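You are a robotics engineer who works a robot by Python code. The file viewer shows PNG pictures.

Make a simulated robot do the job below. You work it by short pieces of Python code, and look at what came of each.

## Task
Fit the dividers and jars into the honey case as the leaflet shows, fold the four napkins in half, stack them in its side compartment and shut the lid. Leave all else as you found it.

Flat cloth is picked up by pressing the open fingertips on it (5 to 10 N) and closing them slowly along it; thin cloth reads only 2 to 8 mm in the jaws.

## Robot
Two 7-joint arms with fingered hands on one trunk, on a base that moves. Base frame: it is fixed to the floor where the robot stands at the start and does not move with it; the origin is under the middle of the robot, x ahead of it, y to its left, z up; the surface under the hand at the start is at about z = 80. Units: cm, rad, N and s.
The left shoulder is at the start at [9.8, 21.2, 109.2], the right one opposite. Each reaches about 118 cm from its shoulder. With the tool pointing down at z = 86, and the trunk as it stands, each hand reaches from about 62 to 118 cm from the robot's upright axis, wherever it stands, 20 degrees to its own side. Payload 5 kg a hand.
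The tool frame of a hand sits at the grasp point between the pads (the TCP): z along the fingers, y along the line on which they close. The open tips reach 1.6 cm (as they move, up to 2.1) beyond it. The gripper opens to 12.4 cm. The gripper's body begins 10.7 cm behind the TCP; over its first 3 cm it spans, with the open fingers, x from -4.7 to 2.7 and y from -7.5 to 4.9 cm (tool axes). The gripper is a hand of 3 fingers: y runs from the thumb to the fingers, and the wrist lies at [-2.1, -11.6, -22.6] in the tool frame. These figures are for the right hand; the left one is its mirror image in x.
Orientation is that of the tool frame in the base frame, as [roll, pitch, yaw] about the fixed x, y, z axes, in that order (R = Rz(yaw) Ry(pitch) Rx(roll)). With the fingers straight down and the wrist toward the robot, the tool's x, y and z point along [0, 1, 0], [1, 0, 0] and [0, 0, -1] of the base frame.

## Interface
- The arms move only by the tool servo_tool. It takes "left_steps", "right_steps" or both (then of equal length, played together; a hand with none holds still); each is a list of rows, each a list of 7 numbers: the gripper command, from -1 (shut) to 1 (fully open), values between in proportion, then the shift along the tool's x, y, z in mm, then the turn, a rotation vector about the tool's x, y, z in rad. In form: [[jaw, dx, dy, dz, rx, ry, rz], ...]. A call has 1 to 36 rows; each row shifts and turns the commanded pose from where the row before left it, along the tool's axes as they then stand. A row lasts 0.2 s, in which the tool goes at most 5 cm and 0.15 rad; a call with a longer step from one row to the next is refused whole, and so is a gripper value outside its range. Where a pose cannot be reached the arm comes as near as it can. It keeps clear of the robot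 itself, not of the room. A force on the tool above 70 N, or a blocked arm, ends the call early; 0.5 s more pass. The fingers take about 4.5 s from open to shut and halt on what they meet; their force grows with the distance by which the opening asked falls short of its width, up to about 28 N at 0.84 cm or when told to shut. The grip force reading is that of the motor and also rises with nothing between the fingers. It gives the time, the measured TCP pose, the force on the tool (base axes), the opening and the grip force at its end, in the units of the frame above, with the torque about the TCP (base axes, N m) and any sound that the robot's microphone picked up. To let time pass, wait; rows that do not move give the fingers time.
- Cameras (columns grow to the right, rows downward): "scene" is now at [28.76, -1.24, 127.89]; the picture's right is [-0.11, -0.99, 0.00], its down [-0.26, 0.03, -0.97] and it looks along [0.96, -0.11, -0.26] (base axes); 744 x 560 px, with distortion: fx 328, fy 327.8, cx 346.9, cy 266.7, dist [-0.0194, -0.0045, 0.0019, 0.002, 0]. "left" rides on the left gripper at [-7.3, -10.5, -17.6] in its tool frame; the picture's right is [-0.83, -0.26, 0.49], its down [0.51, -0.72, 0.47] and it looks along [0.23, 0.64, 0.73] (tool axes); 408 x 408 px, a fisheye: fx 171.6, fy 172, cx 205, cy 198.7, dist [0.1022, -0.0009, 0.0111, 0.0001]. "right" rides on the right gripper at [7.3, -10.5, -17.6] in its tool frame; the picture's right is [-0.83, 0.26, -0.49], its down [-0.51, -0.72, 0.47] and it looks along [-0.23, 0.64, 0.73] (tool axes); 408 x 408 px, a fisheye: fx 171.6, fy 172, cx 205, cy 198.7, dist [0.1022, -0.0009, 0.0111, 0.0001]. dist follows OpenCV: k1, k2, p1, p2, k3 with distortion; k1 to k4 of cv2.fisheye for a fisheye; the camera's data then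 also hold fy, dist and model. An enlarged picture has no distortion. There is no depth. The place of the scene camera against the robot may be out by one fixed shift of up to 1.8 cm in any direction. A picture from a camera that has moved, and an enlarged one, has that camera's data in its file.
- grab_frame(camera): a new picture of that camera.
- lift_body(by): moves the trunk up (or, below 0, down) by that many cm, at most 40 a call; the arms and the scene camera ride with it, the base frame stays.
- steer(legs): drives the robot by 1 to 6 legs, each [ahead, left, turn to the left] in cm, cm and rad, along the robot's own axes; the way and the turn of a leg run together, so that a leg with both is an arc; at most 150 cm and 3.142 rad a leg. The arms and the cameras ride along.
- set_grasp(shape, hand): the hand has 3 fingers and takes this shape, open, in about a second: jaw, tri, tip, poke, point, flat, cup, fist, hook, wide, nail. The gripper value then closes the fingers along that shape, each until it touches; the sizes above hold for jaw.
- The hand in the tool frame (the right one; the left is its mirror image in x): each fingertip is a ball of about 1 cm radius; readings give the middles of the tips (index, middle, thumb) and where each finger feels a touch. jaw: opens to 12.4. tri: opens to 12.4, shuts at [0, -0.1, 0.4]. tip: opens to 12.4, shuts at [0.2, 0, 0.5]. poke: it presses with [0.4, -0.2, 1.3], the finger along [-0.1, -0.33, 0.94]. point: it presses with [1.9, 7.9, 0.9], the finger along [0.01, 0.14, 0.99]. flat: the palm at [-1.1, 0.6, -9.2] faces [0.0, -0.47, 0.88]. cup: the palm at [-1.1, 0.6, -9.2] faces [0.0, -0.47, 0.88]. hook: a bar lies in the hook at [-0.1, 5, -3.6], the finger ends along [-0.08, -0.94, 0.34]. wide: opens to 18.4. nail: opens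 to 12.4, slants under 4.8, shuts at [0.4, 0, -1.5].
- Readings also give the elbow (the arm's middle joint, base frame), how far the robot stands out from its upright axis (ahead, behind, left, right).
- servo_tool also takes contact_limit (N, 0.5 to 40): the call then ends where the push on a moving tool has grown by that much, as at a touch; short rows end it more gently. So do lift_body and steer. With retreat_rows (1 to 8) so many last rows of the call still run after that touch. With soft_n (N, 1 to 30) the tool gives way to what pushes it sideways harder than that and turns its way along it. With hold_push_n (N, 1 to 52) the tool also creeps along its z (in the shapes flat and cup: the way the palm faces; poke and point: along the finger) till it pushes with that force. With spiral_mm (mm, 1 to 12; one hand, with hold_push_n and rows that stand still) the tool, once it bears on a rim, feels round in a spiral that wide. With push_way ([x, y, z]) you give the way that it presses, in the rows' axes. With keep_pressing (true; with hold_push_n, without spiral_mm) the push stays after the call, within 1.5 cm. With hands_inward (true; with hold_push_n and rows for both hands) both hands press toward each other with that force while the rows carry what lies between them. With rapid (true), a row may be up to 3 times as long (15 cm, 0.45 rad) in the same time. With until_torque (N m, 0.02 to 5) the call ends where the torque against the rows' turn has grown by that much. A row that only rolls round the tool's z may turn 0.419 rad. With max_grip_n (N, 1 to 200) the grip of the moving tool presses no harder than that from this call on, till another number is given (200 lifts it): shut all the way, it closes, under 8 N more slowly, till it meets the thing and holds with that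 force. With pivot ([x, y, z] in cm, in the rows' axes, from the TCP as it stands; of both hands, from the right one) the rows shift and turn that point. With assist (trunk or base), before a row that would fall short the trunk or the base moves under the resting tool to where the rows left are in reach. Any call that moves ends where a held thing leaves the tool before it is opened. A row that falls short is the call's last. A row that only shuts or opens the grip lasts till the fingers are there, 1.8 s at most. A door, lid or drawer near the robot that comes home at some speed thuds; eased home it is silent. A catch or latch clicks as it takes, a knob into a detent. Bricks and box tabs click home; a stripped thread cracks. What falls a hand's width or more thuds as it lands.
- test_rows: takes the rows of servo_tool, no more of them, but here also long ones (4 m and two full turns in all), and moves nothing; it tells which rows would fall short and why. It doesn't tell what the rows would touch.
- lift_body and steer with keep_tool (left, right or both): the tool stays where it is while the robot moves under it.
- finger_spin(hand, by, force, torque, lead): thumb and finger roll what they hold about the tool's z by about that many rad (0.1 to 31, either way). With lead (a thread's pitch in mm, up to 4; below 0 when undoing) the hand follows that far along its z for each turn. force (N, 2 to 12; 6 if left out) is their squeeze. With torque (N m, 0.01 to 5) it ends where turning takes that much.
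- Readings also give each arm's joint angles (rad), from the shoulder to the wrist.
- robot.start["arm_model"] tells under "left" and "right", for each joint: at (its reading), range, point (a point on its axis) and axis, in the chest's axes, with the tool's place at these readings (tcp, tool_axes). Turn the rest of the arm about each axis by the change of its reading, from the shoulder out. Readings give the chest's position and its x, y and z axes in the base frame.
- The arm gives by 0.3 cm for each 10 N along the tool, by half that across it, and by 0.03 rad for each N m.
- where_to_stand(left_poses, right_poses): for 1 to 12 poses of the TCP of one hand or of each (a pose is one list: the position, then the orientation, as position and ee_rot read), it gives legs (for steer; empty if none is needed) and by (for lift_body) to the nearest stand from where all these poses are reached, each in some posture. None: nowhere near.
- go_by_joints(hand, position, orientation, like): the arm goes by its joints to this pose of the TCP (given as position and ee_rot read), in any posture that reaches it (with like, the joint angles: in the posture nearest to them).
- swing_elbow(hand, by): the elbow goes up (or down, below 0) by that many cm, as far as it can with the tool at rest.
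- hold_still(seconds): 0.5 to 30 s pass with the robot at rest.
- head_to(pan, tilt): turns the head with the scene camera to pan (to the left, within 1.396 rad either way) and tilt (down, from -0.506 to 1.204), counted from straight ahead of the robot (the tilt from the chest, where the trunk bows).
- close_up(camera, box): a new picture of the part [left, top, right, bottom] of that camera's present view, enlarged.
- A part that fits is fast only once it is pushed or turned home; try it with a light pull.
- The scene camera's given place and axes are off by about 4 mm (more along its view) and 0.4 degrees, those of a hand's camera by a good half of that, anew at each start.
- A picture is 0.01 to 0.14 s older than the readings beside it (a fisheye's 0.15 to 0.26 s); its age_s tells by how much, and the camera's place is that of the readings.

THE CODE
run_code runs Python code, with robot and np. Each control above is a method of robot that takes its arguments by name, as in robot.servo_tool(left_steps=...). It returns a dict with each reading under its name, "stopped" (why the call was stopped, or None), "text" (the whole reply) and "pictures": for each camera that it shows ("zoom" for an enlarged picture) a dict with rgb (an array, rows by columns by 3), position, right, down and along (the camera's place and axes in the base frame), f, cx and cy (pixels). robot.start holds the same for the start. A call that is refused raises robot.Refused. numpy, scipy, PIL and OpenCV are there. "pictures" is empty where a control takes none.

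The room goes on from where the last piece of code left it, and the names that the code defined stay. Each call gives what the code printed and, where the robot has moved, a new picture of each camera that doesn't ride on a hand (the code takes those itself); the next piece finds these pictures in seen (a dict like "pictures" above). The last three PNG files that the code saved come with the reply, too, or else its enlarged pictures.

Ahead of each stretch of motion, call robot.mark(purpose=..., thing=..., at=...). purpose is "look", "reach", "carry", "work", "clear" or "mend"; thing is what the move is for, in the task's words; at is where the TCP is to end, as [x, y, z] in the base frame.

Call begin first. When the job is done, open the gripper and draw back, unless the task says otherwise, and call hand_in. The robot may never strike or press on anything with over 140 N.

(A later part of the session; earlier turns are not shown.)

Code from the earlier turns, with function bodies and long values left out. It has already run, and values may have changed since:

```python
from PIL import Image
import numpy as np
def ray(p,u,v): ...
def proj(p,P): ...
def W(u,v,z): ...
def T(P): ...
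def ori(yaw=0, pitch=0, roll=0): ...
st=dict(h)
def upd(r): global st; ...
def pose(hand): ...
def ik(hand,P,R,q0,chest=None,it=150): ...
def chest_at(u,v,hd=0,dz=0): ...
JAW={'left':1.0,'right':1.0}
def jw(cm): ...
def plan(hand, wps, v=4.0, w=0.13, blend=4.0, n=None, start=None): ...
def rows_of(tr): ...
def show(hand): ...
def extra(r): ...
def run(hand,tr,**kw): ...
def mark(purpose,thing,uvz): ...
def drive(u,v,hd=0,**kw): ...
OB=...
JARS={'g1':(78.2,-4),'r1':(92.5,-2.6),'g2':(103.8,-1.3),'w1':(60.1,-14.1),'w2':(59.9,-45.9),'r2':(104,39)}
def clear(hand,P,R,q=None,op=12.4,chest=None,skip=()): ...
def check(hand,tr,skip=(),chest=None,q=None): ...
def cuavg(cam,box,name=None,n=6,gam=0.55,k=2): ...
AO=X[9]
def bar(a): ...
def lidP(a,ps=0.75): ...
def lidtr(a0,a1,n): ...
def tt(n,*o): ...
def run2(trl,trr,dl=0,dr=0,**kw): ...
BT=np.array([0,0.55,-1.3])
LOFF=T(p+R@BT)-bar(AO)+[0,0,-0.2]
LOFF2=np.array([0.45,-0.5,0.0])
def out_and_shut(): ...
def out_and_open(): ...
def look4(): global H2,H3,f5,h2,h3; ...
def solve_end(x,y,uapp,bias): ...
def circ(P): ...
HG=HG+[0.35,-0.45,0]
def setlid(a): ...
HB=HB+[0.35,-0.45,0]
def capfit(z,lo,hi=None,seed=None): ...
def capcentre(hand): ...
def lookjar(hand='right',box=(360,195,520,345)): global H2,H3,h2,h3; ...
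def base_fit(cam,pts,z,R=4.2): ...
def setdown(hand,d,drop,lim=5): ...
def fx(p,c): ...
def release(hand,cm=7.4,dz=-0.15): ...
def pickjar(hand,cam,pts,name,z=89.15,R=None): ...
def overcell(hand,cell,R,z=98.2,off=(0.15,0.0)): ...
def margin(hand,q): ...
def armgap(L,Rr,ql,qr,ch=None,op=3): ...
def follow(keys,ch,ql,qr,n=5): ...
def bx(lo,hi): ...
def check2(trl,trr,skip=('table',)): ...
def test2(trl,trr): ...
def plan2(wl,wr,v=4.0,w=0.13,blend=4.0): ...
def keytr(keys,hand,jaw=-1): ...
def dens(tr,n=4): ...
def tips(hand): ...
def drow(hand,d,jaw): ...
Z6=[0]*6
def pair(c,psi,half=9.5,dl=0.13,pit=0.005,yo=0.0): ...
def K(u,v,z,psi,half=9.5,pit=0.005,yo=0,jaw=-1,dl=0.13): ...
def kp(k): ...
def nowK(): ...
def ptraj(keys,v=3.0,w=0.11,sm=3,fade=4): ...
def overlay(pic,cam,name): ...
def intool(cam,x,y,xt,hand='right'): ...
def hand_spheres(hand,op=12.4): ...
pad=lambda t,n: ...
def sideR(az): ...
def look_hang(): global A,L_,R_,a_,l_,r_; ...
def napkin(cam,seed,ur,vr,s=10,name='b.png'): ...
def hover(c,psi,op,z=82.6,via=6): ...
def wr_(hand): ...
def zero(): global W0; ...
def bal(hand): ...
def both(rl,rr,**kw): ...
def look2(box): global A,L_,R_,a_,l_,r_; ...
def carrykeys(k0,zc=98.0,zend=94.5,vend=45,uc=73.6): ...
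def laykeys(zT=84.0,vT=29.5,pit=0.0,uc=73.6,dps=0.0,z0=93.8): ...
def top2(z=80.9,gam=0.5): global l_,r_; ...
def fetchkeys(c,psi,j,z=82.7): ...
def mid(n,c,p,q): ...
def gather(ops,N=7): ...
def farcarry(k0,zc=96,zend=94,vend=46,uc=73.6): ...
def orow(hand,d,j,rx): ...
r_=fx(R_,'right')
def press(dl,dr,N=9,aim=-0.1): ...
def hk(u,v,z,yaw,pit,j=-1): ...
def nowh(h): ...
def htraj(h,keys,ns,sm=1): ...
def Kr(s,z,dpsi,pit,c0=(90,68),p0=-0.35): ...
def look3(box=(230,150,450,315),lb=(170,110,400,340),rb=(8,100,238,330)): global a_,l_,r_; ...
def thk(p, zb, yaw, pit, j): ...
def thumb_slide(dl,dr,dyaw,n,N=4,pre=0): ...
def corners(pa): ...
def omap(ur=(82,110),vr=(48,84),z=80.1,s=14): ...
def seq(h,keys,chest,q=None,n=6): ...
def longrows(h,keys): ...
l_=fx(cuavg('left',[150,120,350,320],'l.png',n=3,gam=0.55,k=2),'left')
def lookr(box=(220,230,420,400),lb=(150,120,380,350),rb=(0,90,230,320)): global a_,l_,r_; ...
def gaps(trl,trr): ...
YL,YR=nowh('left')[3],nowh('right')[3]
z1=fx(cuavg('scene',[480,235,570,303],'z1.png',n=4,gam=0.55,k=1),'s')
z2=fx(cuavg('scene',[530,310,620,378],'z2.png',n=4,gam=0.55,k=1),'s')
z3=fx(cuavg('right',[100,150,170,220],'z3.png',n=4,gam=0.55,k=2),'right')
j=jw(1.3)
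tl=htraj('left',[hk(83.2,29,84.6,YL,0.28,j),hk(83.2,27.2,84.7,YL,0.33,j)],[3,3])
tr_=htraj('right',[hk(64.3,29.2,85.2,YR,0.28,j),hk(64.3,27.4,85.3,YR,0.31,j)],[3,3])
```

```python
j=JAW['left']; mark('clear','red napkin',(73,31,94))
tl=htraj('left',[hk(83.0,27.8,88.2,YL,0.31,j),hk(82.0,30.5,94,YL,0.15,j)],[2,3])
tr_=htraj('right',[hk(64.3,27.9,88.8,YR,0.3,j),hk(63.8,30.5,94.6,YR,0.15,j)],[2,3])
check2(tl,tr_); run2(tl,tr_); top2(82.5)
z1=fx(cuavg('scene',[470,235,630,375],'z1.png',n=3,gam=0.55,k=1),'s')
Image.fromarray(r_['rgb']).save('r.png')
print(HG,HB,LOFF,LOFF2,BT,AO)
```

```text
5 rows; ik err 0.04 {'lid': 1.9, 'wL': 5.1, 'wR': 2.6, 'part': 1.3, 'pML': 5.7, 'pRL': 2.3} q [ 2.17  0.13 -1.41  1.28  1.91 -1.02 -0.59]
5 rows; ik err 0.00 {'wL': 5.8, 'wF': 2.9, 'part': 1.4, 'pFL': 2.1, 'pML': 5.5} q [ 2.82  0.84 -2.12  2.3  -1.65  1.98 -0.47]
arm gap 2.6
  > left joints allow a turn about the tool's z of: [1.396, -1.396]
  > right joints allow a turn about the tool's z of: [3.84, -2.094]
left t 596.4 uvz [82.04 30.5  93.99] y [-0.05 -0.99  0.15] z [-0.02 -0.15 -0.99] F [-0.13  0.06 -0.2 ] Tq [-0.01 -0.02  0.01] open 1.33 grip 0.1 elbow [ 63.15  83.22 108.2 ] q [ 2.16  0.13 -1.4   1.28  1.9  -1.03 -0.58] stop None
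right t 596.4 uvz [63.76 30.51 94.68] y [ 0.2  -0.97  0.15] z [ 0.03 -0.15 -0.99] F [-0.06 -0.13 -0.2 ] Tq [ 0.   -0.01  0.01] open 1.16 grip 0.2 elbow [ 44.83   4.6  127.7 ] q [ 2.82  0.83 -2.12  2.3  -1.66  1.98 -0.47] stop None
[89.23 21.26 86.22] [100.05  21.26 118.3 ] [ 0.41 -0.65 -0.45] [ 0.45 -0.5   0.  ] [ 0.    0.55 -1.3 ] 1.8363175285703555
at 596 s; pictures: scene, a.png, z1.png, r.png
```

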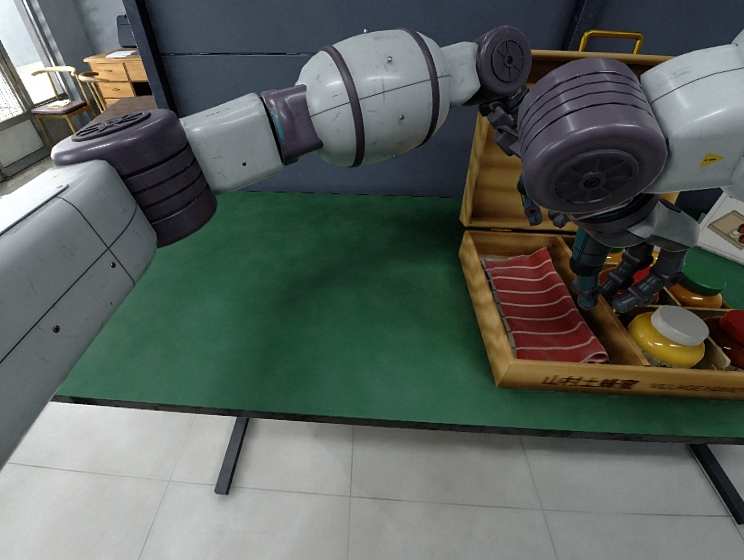

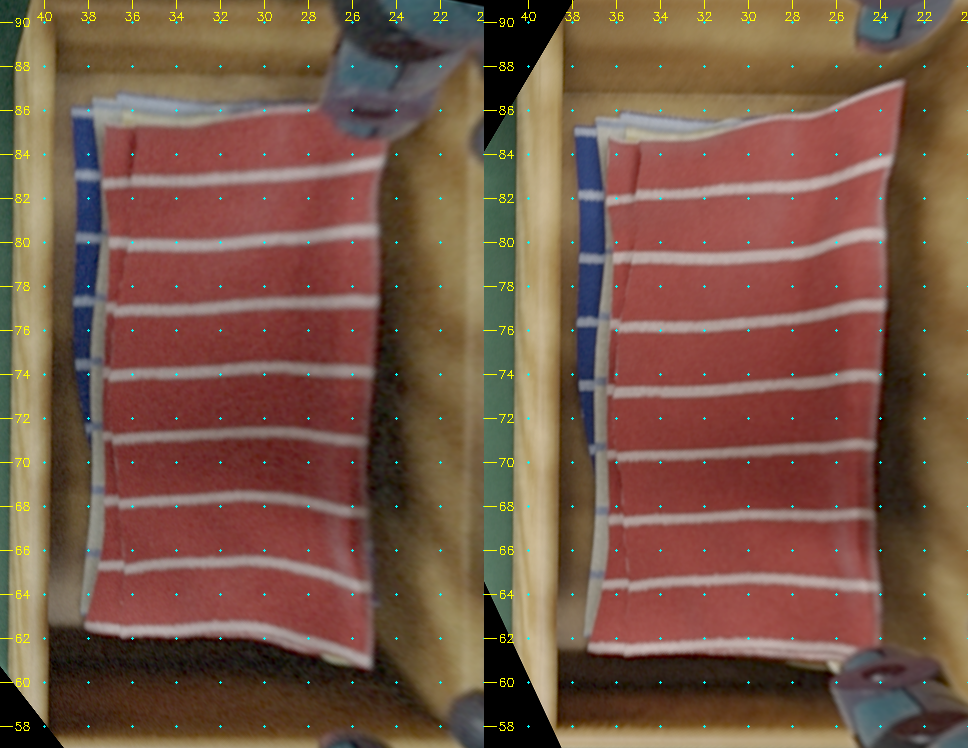

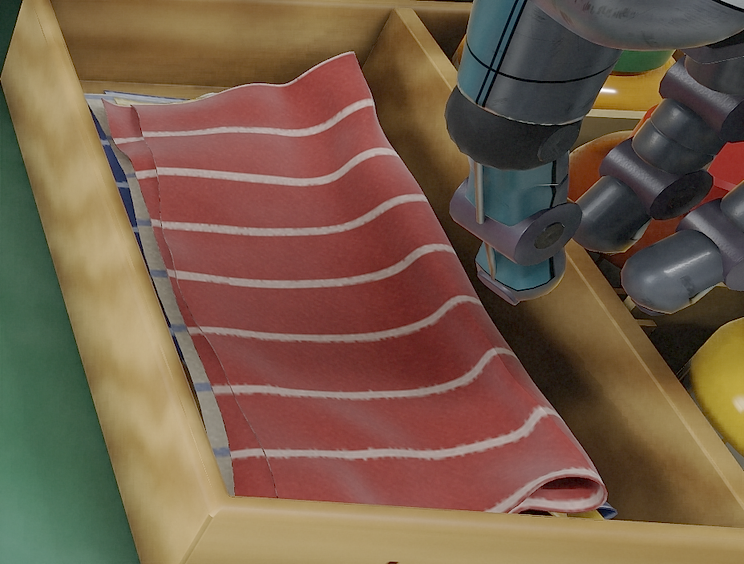

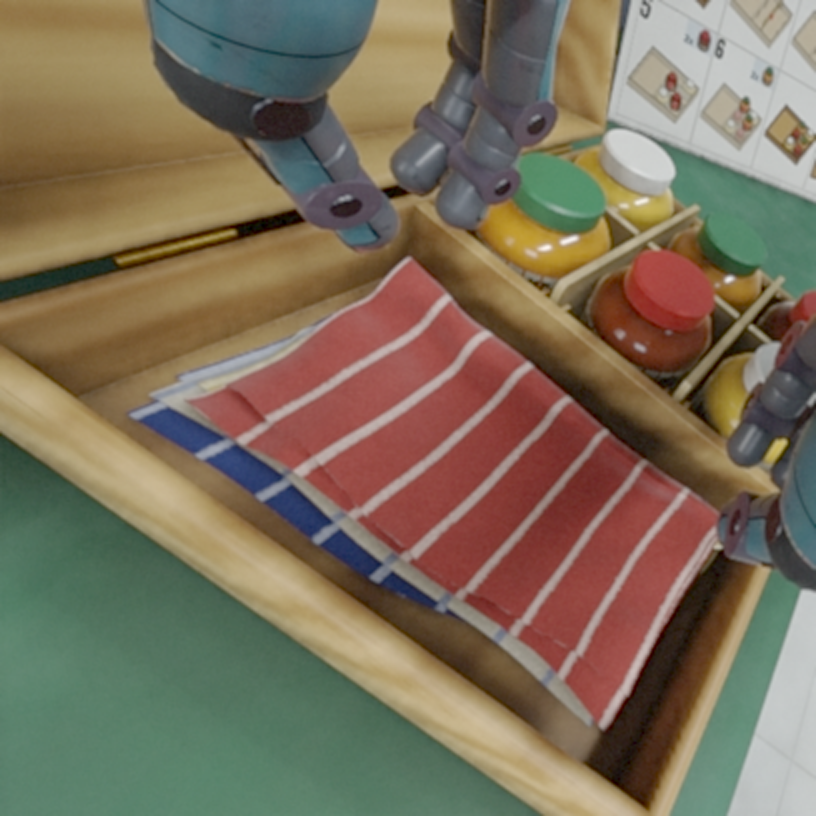

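```python
BT=np.array([0,0.45,-0.2])
def lidq(h,ch,q,ps=0.75):
    out=[]
    for a in np.linspace(AO,0,10):
        s=1-a/AO; R=ori(0,0.08+(ps-0.08)*s); P=W(*bar(a))-R@BT
        q,e1,e2=ik(h,P,R,q,ch); out.append((round(a,2),round(e1+30*e2,2),q.round(2)))
    return out
for h,su,sv in (('right',5.7,58.6),('right',-4,58.6),('left',0,32)):
    ch=chest_at(su,sv); d=np.array([su-5.7,sv-58.6,0,0,0,0]); print(h,su,sv)
    q=seq(h,[nowh(h)+d,hk(78,25,115,-0.6,0.1),hk(100,21.3,122,0,0.08)],ch)
    for o in lidq(h,ch,q): print('    ',o)
Rr=cuavg('right',[165,75,235,145],'r.png',n=4,gam=0.9,k=2)
```

```text
right 5.7 58.6
   right [ 78.   25.  115.   -0.6   0.1] err 0.03 [ 2.97  1.02 -1.91  1.97 -1.83  1.65 -1.72]
   right [100.    21.3  122.     0.     0.08] err 0.01 [ 2.76  0.77 -1.79  1.16 -1.54  1.23 -2.75]
     (np.float64(1.84), np.float64(0.0), array([ 2.74,  0.82, -1.8 ,  1.24, -1.57,  1.18, -2.7 ]))
     (np.float64(1.63), np.float64(0.02), array([ 2.82,  0.97, -1.82,  1.51, -1.65,  1.18, -2.57]))
     (np.float64(1.43), np.float64(0.01), array([ 2.89,  1.11, -1.82,  1.76, -1.73,  1.19, -2.46]))
     (np.float64(1.22), np.float64(0.01), array([ 2.94,  1.26, -1.81,  1.98, -1.82,  1.2 , -2.36]))
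     (np.float64(1.02), np.float64(0.01), array([ 2.96,  1.42, -1.81,  2.2 , -1.91,  1.2 , -2.29]))
     (np.float64(0.82), np.float64(0.01), array([ 2.96,  1.58, -1.82,  2.39, -2.01,  1.19, -2.24]))
     (np.float64(0.61), np.float64(2.25), array([ 2.96,  1.75, -1.87,  2.51, -2.1 ,  1.12, -2.27]))
     (np.float64(0.41), np.float64(8.29), array([ 2.97,  1.94, -1.99,  2.51, -2.1 ,  0.94, -2.46]))
     (np.float64(0.2), np.float64(11.04), array([ 2.97,  2.2 , -2.19,  2.51, -2.18,  0.68, -2.7 ]))
     (np.float64(0.0), np.float64(9.26), array([ 2.97,  2.47, -2.44,  2.51, -2.4 ,  0.43, -2.87]))
right -4 58.6
   right [ 78.   25.  115.   -0.6   0.1] err 0.01 [ 2.93  0.87 -1.99  1.71 -1.83  1.51 -1.79]
   right [100.    21.3  122.     0.     0.08] err 0.14 [ 2.62  0.51 -1.62  0.65 -1.57  1.23 -3.  ]
     (np.float64(1.84), np.float64(0.01), array([ 2.59,  0.58, -1.64,  0.78, -1.59,  1.19, -2.93]))
     (np.float64(1.63), np.float64(0.0), array([ 2.65,  0.79, -1.66,  1.18, -1.67,  1.17, -2.72]))
     (np.float64(1.43), np.float64(0.0), array([ 2.71,  0.96, -1.67,  1.48, -1.76,  1.15, -2.57]))
     (np.float64(1.22), np.float64(0.01), array([ 2.74,  1.12, -1.68,  1.75, -1.85,  1.14, -2.44]))
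     (np.float64(1.02), np.float64(0.01), array([ 2.75,  1.27, -1.68,  1.99, -1.96,  1.12, -2.33]))
     (np.float64(0.82), np.float64(0.01), array([ 2.73,  1.42, -1.7 ,  2.2 , -2.09,  1.09, -2.23]))
     (np.float64(0.61), np.float64(0.02), array([ 2.68,  1.56, -1.74,  2.37, -2.27,  1.02, -2.13]))
     (np.float64(0.41), np.float64(0.04), array([ 2.59,  1.7 , -1.82,  2.5 , -2.54,  0.92, -2.  ]))
     (np.float64(0.2), np.float64(2.74), array([ 2.6 ,  1.79, -2.06,  2.51, -2.86,  0.76, -1.87]))
     (np.float64(0.0), np.float64(8.43), array([ 2.97,  2.15, -2.57,  2.51, -2.86,  0.54, -2.27]))
left 0 32
   left [ 78.   25.  115.   -0.6   0.1] err 0.01 [ 2.64  0.52 -1.58  1.69  1.54 -1.12  0.67]
   left [100.    21.3  122.     0.     0.08] err 0.01 [ 2.66 -0.02 -1.69  0.67  1.49 -1.29  0.72]
     (np.float64(1.84), np.float64(0.01), array([ 2.63,  0.04, -1.71,  0.81,  1.46, -1.26,  0.81]))
     (np.float64(1.63), np.float64(0.0), array([ 2.72,  0.18, -1.74,  1.18,  1.39, -1.27,  1.05]))
     (np.float64(1.43), np.float64(0.01), array([ 2.79,  0.27, -1.76,  1.47,  1.32, -1.29,  1.26]))
     (np.float64(1.22), np.float64(0.01), array([ 2.85,  0.33, -1.77,  1.72,  1.24, -1.33,  1.46]))
     (np.float64(1.02), np.float64(0.01), array([ 2.89,  0.36, -1.79,  1.94,  1.15, -1.39,  1.66]))
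     (np.float64(0.82), np.float64(0.01), array([ 2.9 ,  0.35, -1.81,  2.13,  1.05, -1.47,  1.86]))
     (np.float64(0.61), np.float64(0.02), array([ 2.89,  0.29, -1.86,  2.29,  0.95, -1.58,  2.06]))
     (np.float64(0.41), np.float64(0.03), array([ 2.84,  0.19, -1.93,  2.4 ,  0.83, -1.72,  2.27]))
     (np.float64(0.2), np.float64(0.03), array([ 2.75,  0.05, -2.05,  2.45,  0.71, -1.88,  2.45]))
     (np.float64(0.0), np.float64(0.0), array([ 2.65, -0.11, -2.21,  2.43,  0.62, -2.01,  2.63]))
at 596 s; pictures: r.png
```

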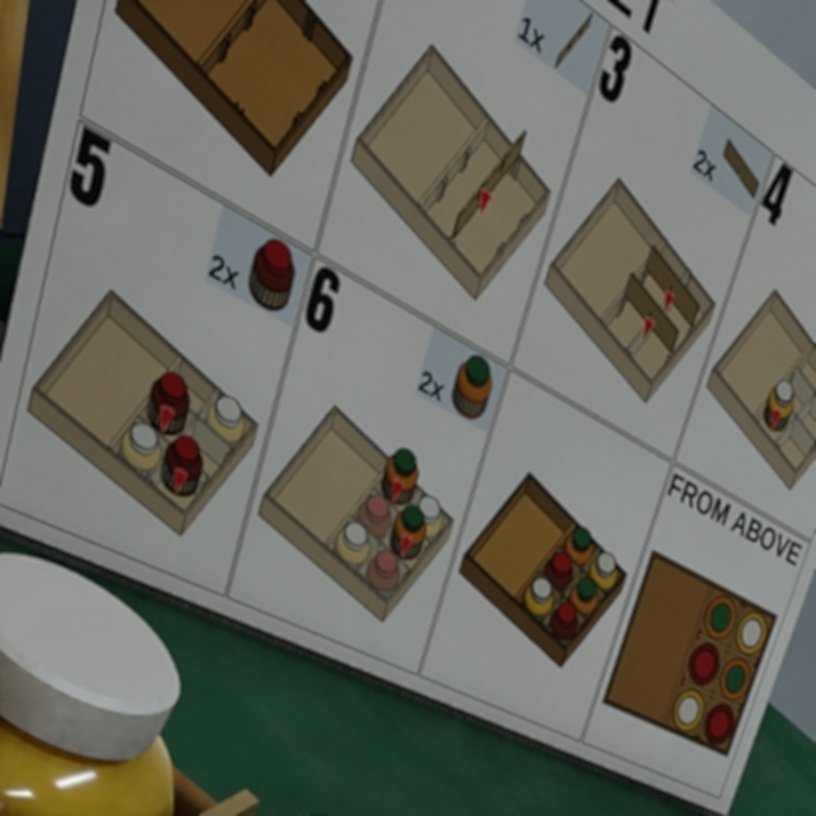

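```python
print({k:(OB[k][2],OB[k][3]) for k in ('leaf','post')}, JARS)
for h in ('left','right'):
    p,R=pose(h); q=np.array(st[h+'_joint angles']); m={}
    for s in np.linspace(0,1,12):
        d=np.array([-5.7,-26.6])*s; ch=chest_at(5.7+d[0],58.64+d[1])
        for k,x in clear(h,p+W(d[0],d[1],0),R,q,1.4,ch,('table',)).items(): m[k]=min(m.get(k,99),x)
    print(h,{k:round(x,1) for k,x in m.items() if x<8})
print([ (k,st[k]) for k in st if 'stands' in k or 'out' in k or 'head' in k])
```

```text
{'leaf': (array([ 0.,  0., -1.]), array([42. , 30.6,  1. ])), 'post': (array([112.4,  17.6,   0. ]), array([130. ,  20.8, 250. ]))} {'pRR': (83.15, 7.27), 'pFL': (63.78, 17.28), 'pFR': (63.63, 7.5), 'pML': (73.55, 17.17), 'pMR': (73.42, 7.38), 'pRL': (83.3, 17.05)}
left {'lid': 5.4, 'part': 6.4, 'pRR': 3.7, 'pML': 3.9, 'pMR': 3.2, 'pRL': 3.3}
right {'wF': 7.1, 'part': 7.1, 'pFL': 3.8, 'pFR': 4.1}
[('robot x, y, heading', [26.72, 52.5, -0.371]), ('stands out', [86.0, 30.0, 32.0, 64.0]), ('head pan, tilt', [0.051, 0.719]), ("left joints allow a turn about the tool's z of", [1.396, -1.396]), ("right joints allow a turn about the tool's z of", [3.84, -2.094])]
at 596 s; pictures: none, as the robot has not moved
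```

```python
j=jw(4.5)
wl=[((82,36,103),ori(-1.45,0.1),j),((87,46,117),ori(-0.7,0.08),j),((97,47.9,125),ori(0,0.08),j)]
wr=[((62.5,25,101),ori(-1.2,0.15),JAW['right']),((60,8,104),ori(-0.5,0.2),JAW['right'])]
tl,tr_=plan2(wl,wr,v=4,w=0.13,blend=5); check2(tl,tr_); print(gaps(tl,tr_)); test2(tl,tr_)
ql=check('left',tl,('table',)); qr=check('right',tr_,('table',))
for h,(p,R,_),q in (('left',tl[-1],ql),('right',tr_[-1],qr)):
    m={}
    for s in np.linspace(0,1,12):
        d=np.array([-5.7,-26.6])*s; ch=chest_at(5.7+d[0],58.64+d[1])
        for k,x in clear(h,p+W(d[0],d[1],0),R,q,4.5,ch,('table',)).items(): m[k]=min(m.get(k,99),x)
    print(h,{k:round(x,1) for k,x in m.items() if x<12})
```

```text
17 rows; ik err 0.01 {'lid': 5.2} q [ 2.76  0.12 -1.71  1.04  1.51 -1.36  0.93]
17 rows; ik err 0.04 {} q [ 2.97  1.75 -1.85  2.39 -2.07  1.6  -2.11]
arm gap 2.8
[ 2.8  2.8  3.2  4.1  5.5  7.7 10.3 12.8 15.5 18.3 21.1 23.8 26.6 29.4 32.5 35.8 38.8 40.4]
every row is in reach
left fingertips at the last pose, as now bent (base frame): [[108.9, 7.6, 124.8], [109.8, 9.8, 124.8], [106.1, 9.7, 124.7]]
right fingertips at the last pose, as now bent (base frame): [[60.4, -15.2, 103.7], [58.6, -16.8, 103.7], [57.6, -13.3, 103.2]]
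17 rows; ik err 0.01 {'lid': 5.2} q [ 2.76  0.12 -1.71  1.04  1.51 -1.36  0.93]
17 rows; ik err 0.04 {} q [ 2.97  1.75 -1.85  2.39 -2.07  1.6  -2.11]
left {'lid': 7.8, 'handle': 5.9, 'wall': 11.9}
right {}
at 596 s; pictures: scene
```

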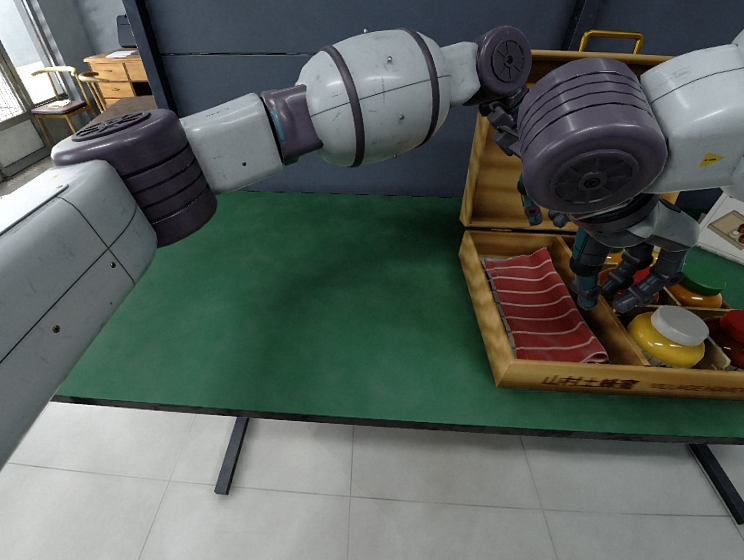

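```python
wr=[((63,25,100),ori(-1.25,0.15),JAW['right']),((62.5,9,100),ori(-0.8,0.15),JAW['right'])]
tl,tr_=plan2(wl,wr,v=4,w=0.13,blend=5); qr=check('right',tr_,('table',)); g=gaps(tl,tr_); m={}
for s in np.linspace(0,1,12):
    d=np.array([-5.7,-26.6])*s; ch=chest_at(5.7+d[0],58.64+d[1])
    for k,x in clear('right',tr_[-1][0]+W(d[0],d[1],0),tr_[-1][1],qr,1.3,ch,('table',)).items(): m[k]=min(m.get(k,99),x)
print(g.min(),{k:round(x,1) for k,x in m.items() if x<15})
if g.min()>2 and min(m.values())>6:
    mark('reach','lid',(100,21.3,118.3)); run2(tl,tr_); drive(0,32); show('left'); show('right')
    a_=fx(cuavg('scene',[330,0,490,120],'a.png',n=2,gam=0.6,k=1),'s'); l_=fx(cuavg('left',[150,120,330,300],'l.png',n=3,gam=0.55,k=2),'left')
```

```text
17 rows; ik err 0.04 {} q [ 2.97  1.6  -2.02  2.36 -2.17  1.76 -1.72]
2.7 {'wF': 12.4, 'part': 12.4, 'pFL': 10.2, 'pFR': 9.1, 'pML': 13.5, 'pMR': 11.3}
  > left joints allow a turn about the tool's z of: [1.396, -1.047]
  > right joints allow a turn about the tool's z of: [0.349, -1.047]
left t 600.2 uvz [ 96.9   47.74 125.14] y [ 1.   -0.01  0.08] z [ 0.08  0.   -1.  ] F [ 0.09  0.04 -0.2 ] Tq [-0.01 -0.04 -0.01] open 4.25 grip 0.1 elbow [ 57.18  82.59 132.59] q [ 2.71  0.12 -1.59  1.04  1.41 -1.42  0.92] stop None
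right t 600.2 uvz [62.49  9.01 99.89] y [ 0.69 -0.71  0.15] z [ 0.11 -0.1  -0.99] F [-0.11  0.28 -0.2 ] Tq [-0.06 -0.03 -0.03] open 1.16 grip 0.0 elbow [ 18.26 -10.12 109.7 ] q [ 2.65  1.59 -1.71  2.36 -2.16  1.75 -1.71] stop None
base [ 0.37 32.37  0.  ] 0.009000000000000008 None
left t 603.5 uvz [ 91.52  21.32 125.07] y [ 1.   -0.    0.08] z [ 0.08  0.   -1.  ] F [ 0.07 -0.19  0.  ] Tq [ 0.   -0.01  0.  ] open 4.25 grip 0.1 elbow [ 51.65  56.16 132.61] q [ 2.71  0.12 -1.59  1.04  1.41 -1.42  0.92] stop None
right t 603.5 uvz [ 57.22 -17.47  99.86] y [ 0.69 -0.71  0.15] z [ 0.11 -0.1  -0.99] F [-0.11 -0.26 -0.1 ] Tq [ 0.01 -0.04  0.01] open 1.16 grip 0.0 elbow [ 13.   -36.68 109.69] q [ 2.65  1.59 -1.71  2.36 -2.16  1.75 -1.71] stop None
at 604 s; pictures: scene, a.png, l.png
```

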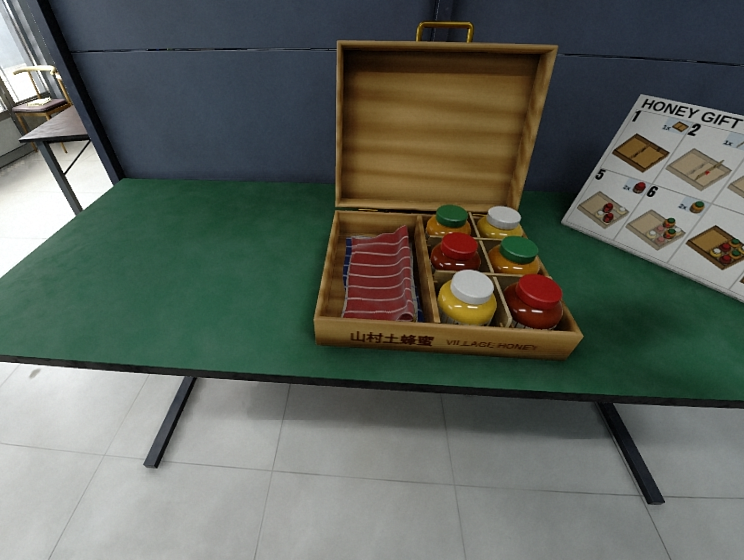

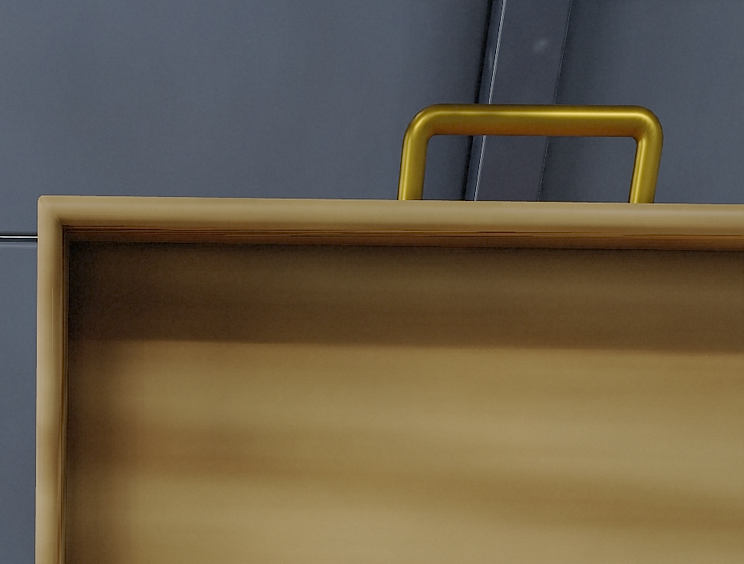

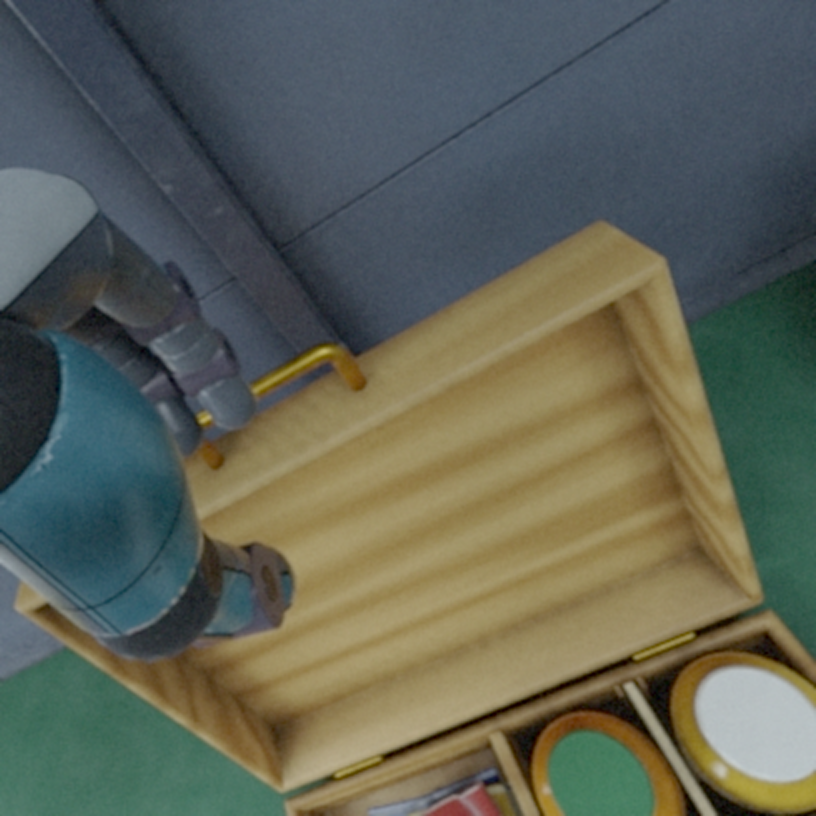

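```python
cr=tt('bar right corner',(a_,645,124),(l_,335,352)); print('model',bar(AO)+np.array([0,-4.4,0]))
def atu(p,x,y,u):
    o,d=ray(p,x,y); o,d=T(o),T(d); return (o+d*(u-o[0])/d[0]).round(2)
print(atu(a_,421,121,cr[0]),atu(a_,645,124,cr[0]),atu(a_,533,120,cr[0]))
z1=fx(cuavg('scene',[310,190,470,350],'z1.png',n=3,gam=0.55,k=1),'s')
z2=fx(cuavg('scene',[405,190,600,370],'z2.png',n=3,gam=0.55,k=1),'s')
overlay if False else None
print(proj(l_,W(*bar(AO))),proj(a_,W(*bar(AO))))
for v in (9.0,33.5): print('hinge',v,proj(l_,W(HG[0],v,HG[2])))
```

```text
bar right corner [ 99.94  16.69 118.27] [0.05, 0.05]
model [100.05  16.86 118.3 ]
[ 99.94  25.22 118.27] [ 99.94  16.64 118.25] [ 99.94  20.93 118.34]
[[257.59 395.46]] [[523.93 121.08]]
hinge 9.0 [[666.92 642.95]]
hinge 33.5 [[358.31 769.99]]
at 604 s; pictures: z1.png, z2.png
```

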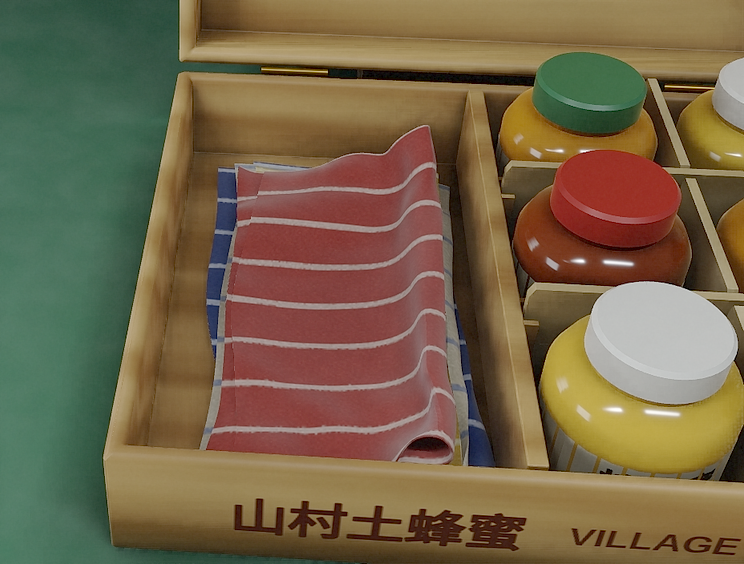

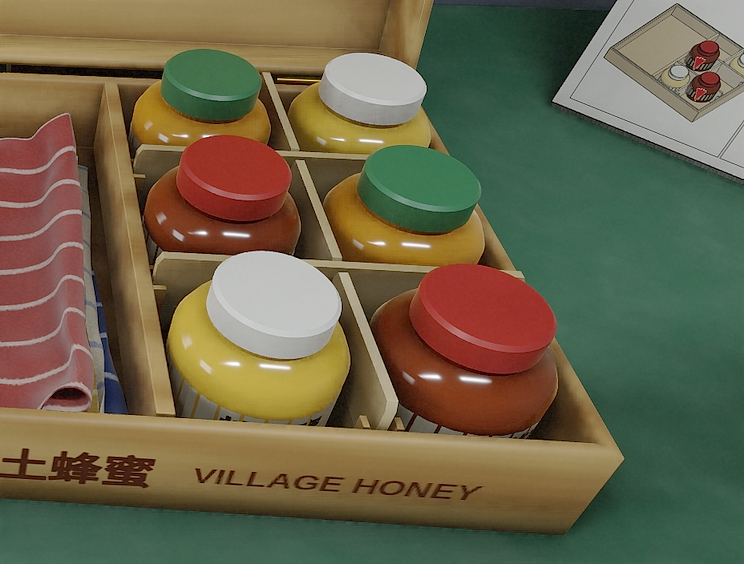

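```python
LOFF=np.array([0,-0.25,-0.15]); LOFF2=np.array([0.05,-0.2,0]); BT=np.array([0,0.45,-0.2]); j=jw(4.3)
Pg,Rg=lidP(AO); g0=T(Pg+Rg@np.array([0,0.3,0])); print(T(Pg),g0)
tl=plan('left',[(g0+np.array([-0.4,0,5.0]),Rg,j),(g0,Rg,j)],v=2.2,w=0.1,blend=2.5); check('left',tl,('table',))
run('left',tl)
l_=fx(cuavg('left',[170,150,290,270],'l.png',n=3,gam=0.55,k=2),'left'); a_=fx(cuavg('scene',[390,0,500,82],'a.png',n=2,gam=0.6,k=1),'s')
print(st['left_fingertips'])
```

```text
[ 99.61  21.01 117.91] [ 99.91  21.01 117.93]
8 rows; ik err 0.04 {'lid': 0.5, 'handle': 1.4, 'post': 5.2} q [ 2.59  0.01 -1.62  0.78  1.38 -1.3   0.79]
  > left joints allow a turn about the tool's z of: [1.047, -0.698]
left t 605.5 uvz [ 99.96  21.04 117.85] y [1.   0.   0.08] z [ 0.08  0.   -1.  ] F [-0.11 -0.26 -0.2 ] Tq [ 0.04 -0.04  0.02] open 4.22 grip 0.0 elbow [ 54.18  50.83 127.3 ] q [ 2.59  0.01 -1.61  0.78  1.37 -1.3   0.79] stop None
[[-0.85, 3.09, 0.49], [1.53, 3.12, 0.45], [0.06, -3.23, 0.4]]
at 605 s; pictures: scene, l.png, a.png
```

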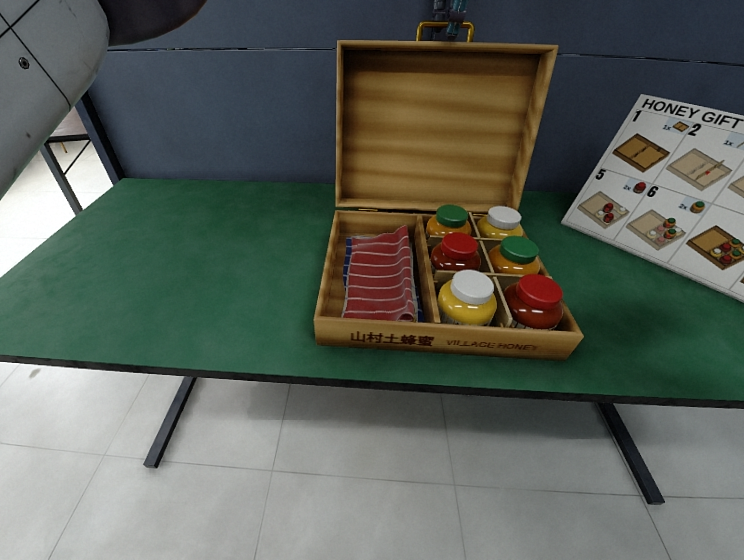

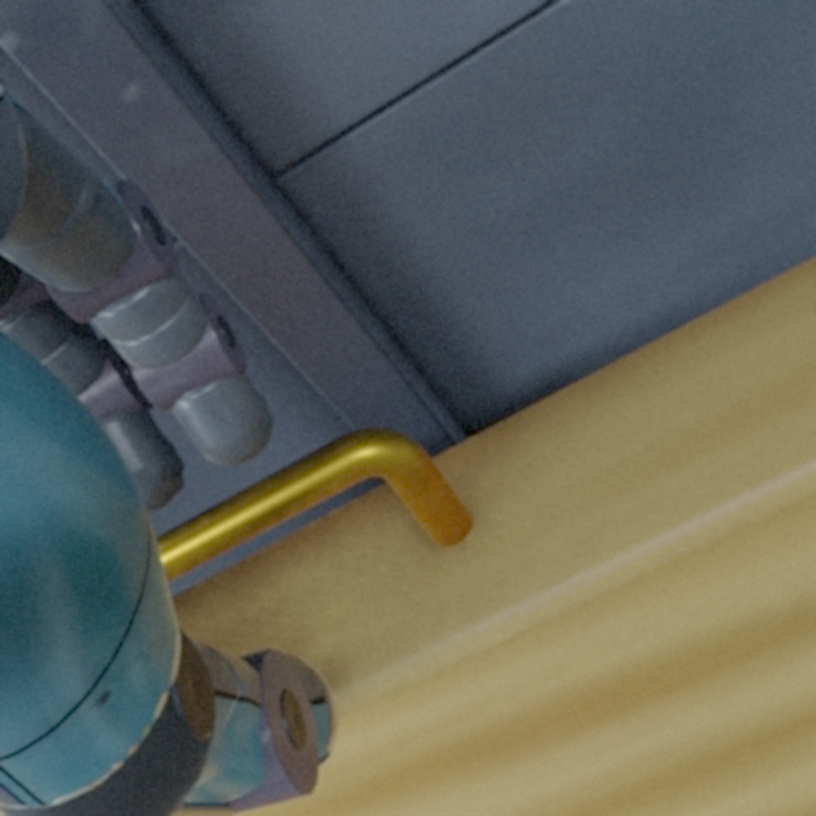

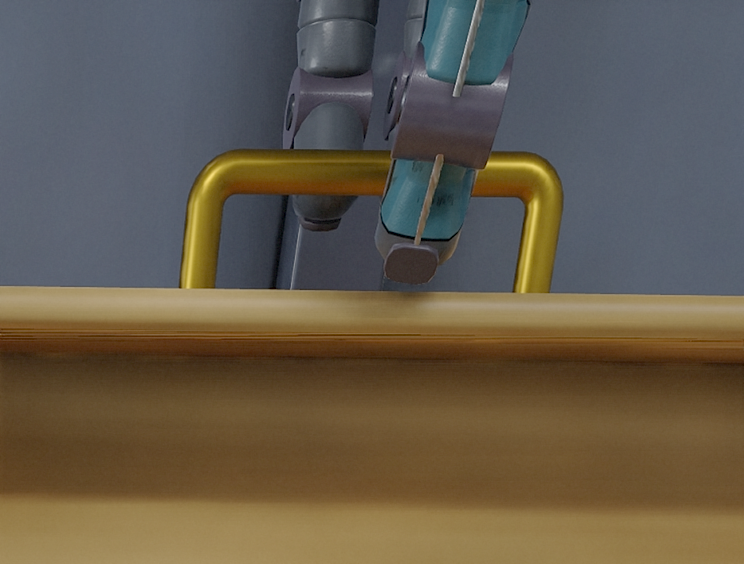

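```python
mark('work','lid',(55.4,21.1,88.2))
r=upd(robot.servo_tool(left_steps=[[jw(3.6),0,-3.5,-3.5,0,0,0],[-1]+Z6],max_grip_n=9)); JAW['left']=-1; extra(r); show('left'); print(st['left_fingertips'])
p,R=pose('left'); print('bar in tool',R.T@(W(99.94,21.0,118.3)-p))
```

```text
> left_touch: [[-0.92, 1.28, 0.41], [1.6, 1.3, 0.34], [-0.13, 0.28, 0.34]]
  > left joints allow a turn about the tool's z of: [1.047, -0.698]
left t 607.9 uvz [ 99.62  21.05 118.2 ] y [1.   0.   0.08] z [ 0.08  0.   -1.  ] F [ 1.97  0.45 -0.1 ] Tq [-0.01  0.04  0.01] open 1.36 grip 9.5 elbow [ 54.08  51.06 127.48] q [ 2.59  0.02 -1.61  0.79  1.36 -1.31  0.8 ] stop None
[[-0.9, 1.89, 0.43], [1.51, 2.21, 0.37], [-0.11, -0.63, 0.12]]
bar in tool [-0.05  0.33 -0.07]
at 608 s; pictures: scene
```

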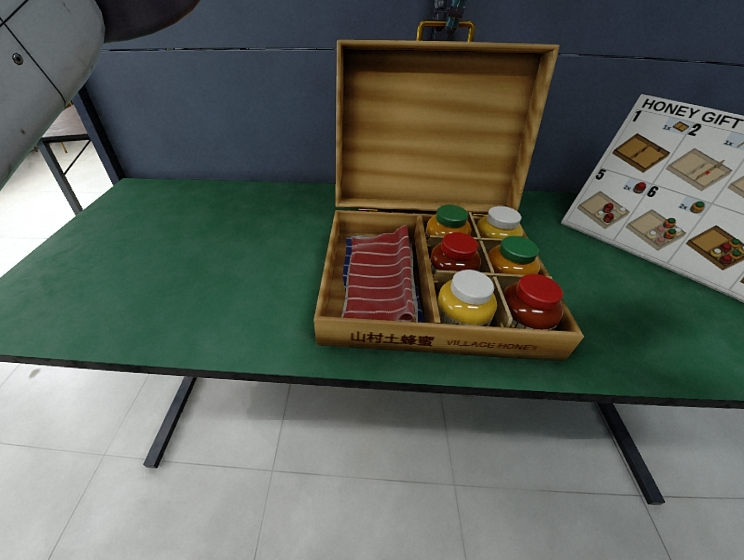

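```python
BT=np.array([0,0.7,-0.05]); p,R=pose('left'); LOFF=T(p+R@BT)-bar(AO); LOFF2=np.array([0.15,-0.2,0]); print(LOFF)
def lidF(a):
    F=T(st['left_wrist_force']); la=(bar(a)-HG); la/=np.linalg.norm(la); print('radial %.1f tang(open+) %.1f lateral %.1f'%(F@la,F@np.array([la[2],0,-la[0]]),F[1]), st['left_fingertips'], st.get('left_touch'))
tl=lidtr(AO,1.0,12); run('left',tl,max_grip_n=9); lidF(1.0)
l_=fx(cuavg('left',[150,130,310,290],'l.png',n=2,gam=0.55,k=2),'left')
```

```text
[ 0.26 -0.21  0.01]
  > left_touch: [[-0.86, 1.25, 0.31], -, [-0.11, 0.2, 0.33]]
  > left joints allow a turn about the tool's z of: [4.189, -1.571]
left t 610.7 uvz [ 72.19  21.13 115.43] y [ 0.92 -0.    0.38] z [ 0.38 -0.   -0.92] F [-0.7  -1.24 -0.5 ] Tq [-0.03 -0.09  0.02] open 1.43 grip 9.2 elbow [ 50.83  67.53 129.8 ] q [ 2.66  0.36 -1.54  1.96  1.01 -1.6   1.57] stop None
radial -0.1 tang(open+) -0.9 lateral -1.2 [[-0.91, 1.98, 0.42], [1.51, 2.21, 0.37], [-0.11, -0.63, 0.12]] [[-0.86, 1.25, 0.31], None, [-0.11, 0.2, 0.33]]
at 611 s; pictures: scene, l.png
```

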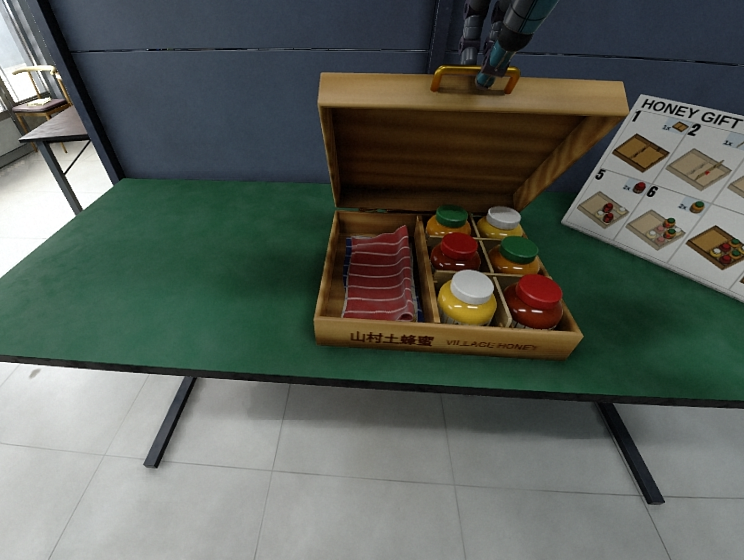

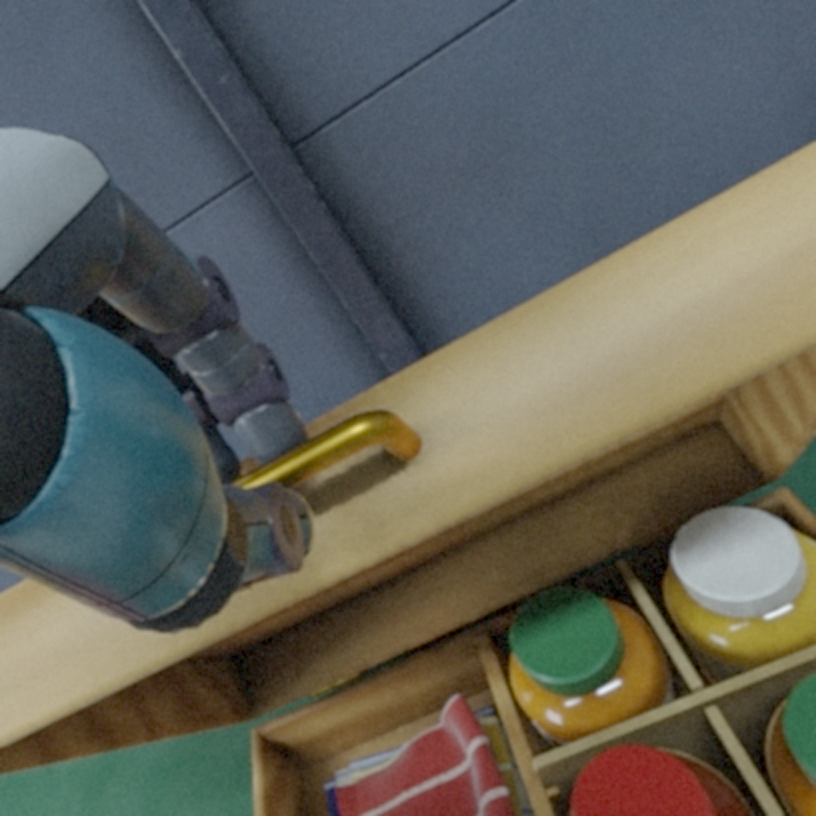

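```python
tl=lidtr(1.0,0.06,15); txt=robot.test_rows(left_steps=rows_of(tl))['text']; print(txt[:300])
if txt.startswith('every row'):
    run('left',tl,max_grip_n=9); lidF(0.06); setlid(0.06)
    l_=fx(cuavg('left',[130,110,370,350],'l.png',n=2,gam=0.55,k=2),'left'); r_=fx(cuavg('right',[0,0,408,408],'r.png',n=2,gam=0.6,k=2),'right')
```

```text
every row is in reach
left fingertips at the last pose, as now bent (base frame): [[60.4, -2.1, 90.9], [61.4, 0.1, 91.0], [58.7, -0.6, 89.3]]
  > left_touch: [[-0.84, 1.22, 0.35], -, [-0.1, 0.18, 0.23]]
  > left joints allow a turn about the tool's z of: [0.349, -0.349]
left t 614.2 uvz [55.21 21.06 89.8 ] y [ 0.75 -0.    0.66] z [ 0.66 -0.   -0.75] F [-0.14  0.91 -3.7 ] Tq [-0.02 -0.11  0.04] open 1.33 grip 8.5 elbow [ 53.94  48.67 127.62] q [ 2.63 -0.04 -2.12  2.44  0.61 -2.01  2.52] stop None
radial -0.3 tang(open+) -3.7 lateral 0.9 [[-0.87, 1.86, 0.38], [1.48, 2.09, 0.35], [-0.21, -0.64, 0.21]] [[-0.84, 1.22, 0.35], None, [-0.1, 0.18, 0.23]]
at 614 s; pictures: scene, l.png, r.png
```

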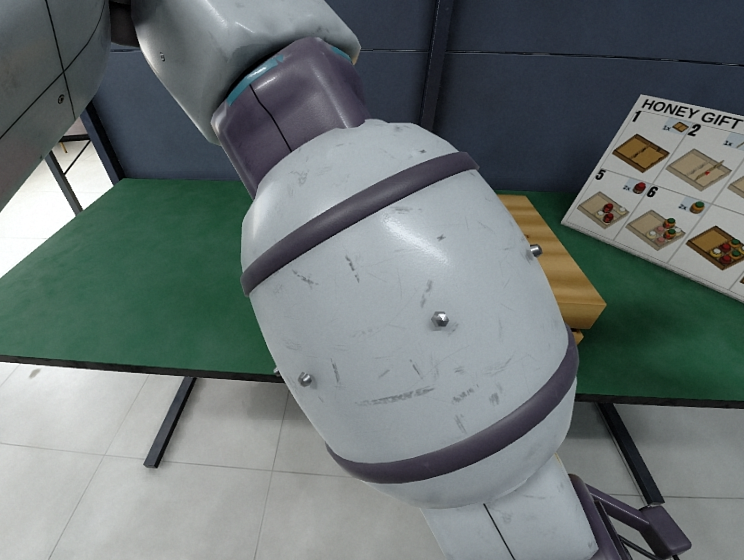

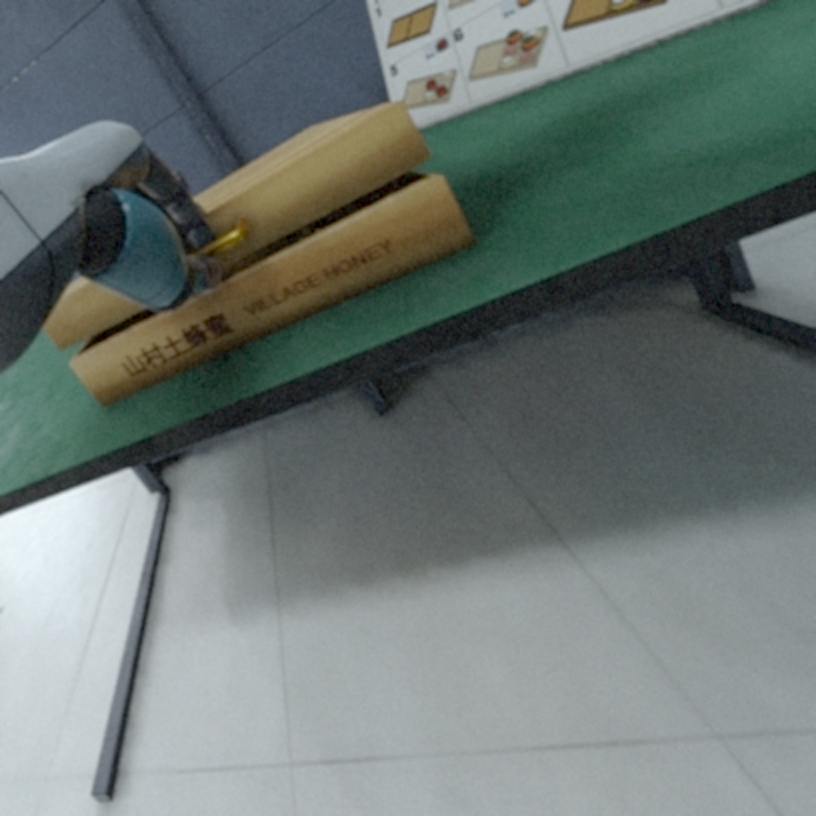

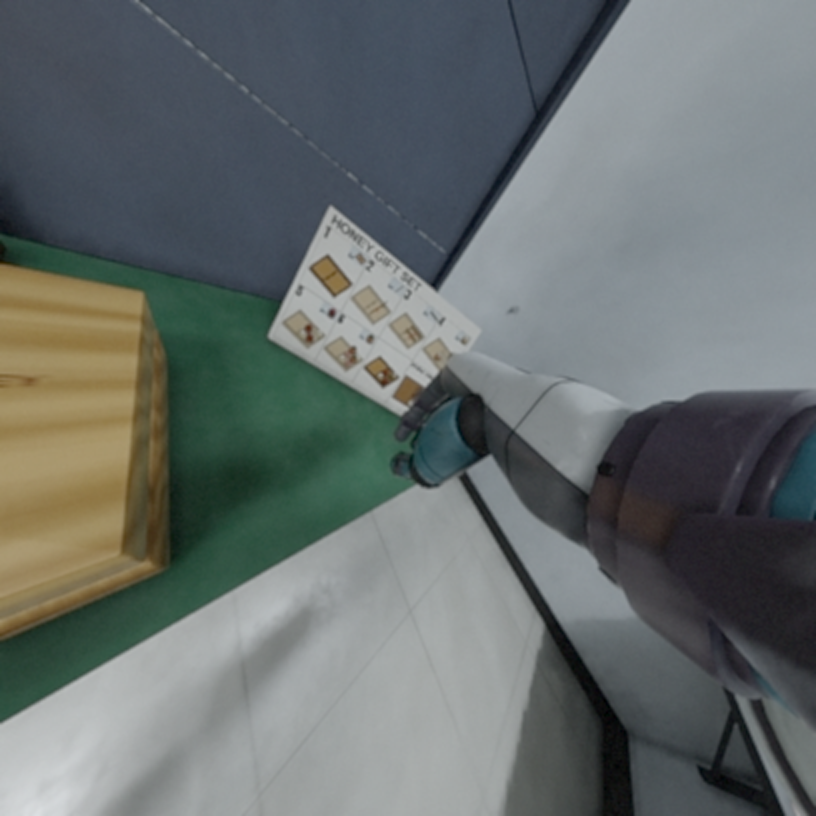

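```python
rows=[drow('left',(-0.01,0,-dz),-1) for dz in (0.4,0.4,0.35,0.3,0.25,0.2,0.15,0.15,0.1,0.1)]
r=upd(robot.servo_tool(left_steps=rows,contact_limit=5,max_grip_n=9)); extra(r); show('left'); lidF(0)
l_=fx(cuavg('left',[130,110,300,280],'l.png',n=3,gam=0.55,k=2),'left'); a_=fx(cuavg('scene',[540,280,630,370],'a.png',n=2,gam=0.6,k=1),'s')
```

```text
> left_touch: [[-0.88, 1.42, -0.09], [1.61, 4.57, 0.0], [0.02, 0.53, -0.23]]
  > left joints allow a turn about the tool's z of: [0.524, -0.349]
  > stopped in row 8 (left hand): the force on the tool changed by as much as was asked; the commanded pose now lies on the row's line, as far along as the tool got
left t 616.4 uvz [55.22 21.02 87.95] y [0.75 0.   0.66] z [ 0.66  0.   -0.75] F [ 1.21  0.47 -0.7 ] Tq [-0.04  0.01  0.  ] open 1.22 grip 8.4 elbow [ 53.94  47.06 127.01] q [ 2.62 -0.08 -2.17  2.42  0.61 -2.01  2.57] stop stopped in row 8 (left hand): the force on the tool changed by as much as was asked; the commanded pose now lies on the row's line, as far along as the tool got
radial -1.2 tang(open+) -0.6 lateral 0.5 [[-0.77, 2.02, 0.53], [1.59, 2.12, 0.41], [-0.01, -0.35, 0.12]] [[-0.88, 1.42, -0.09], [1.61, 4.57, 0.0], [0.02, 0.53, -0.23]]
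at 616 s; pictures: scene, l.png, a.png
```

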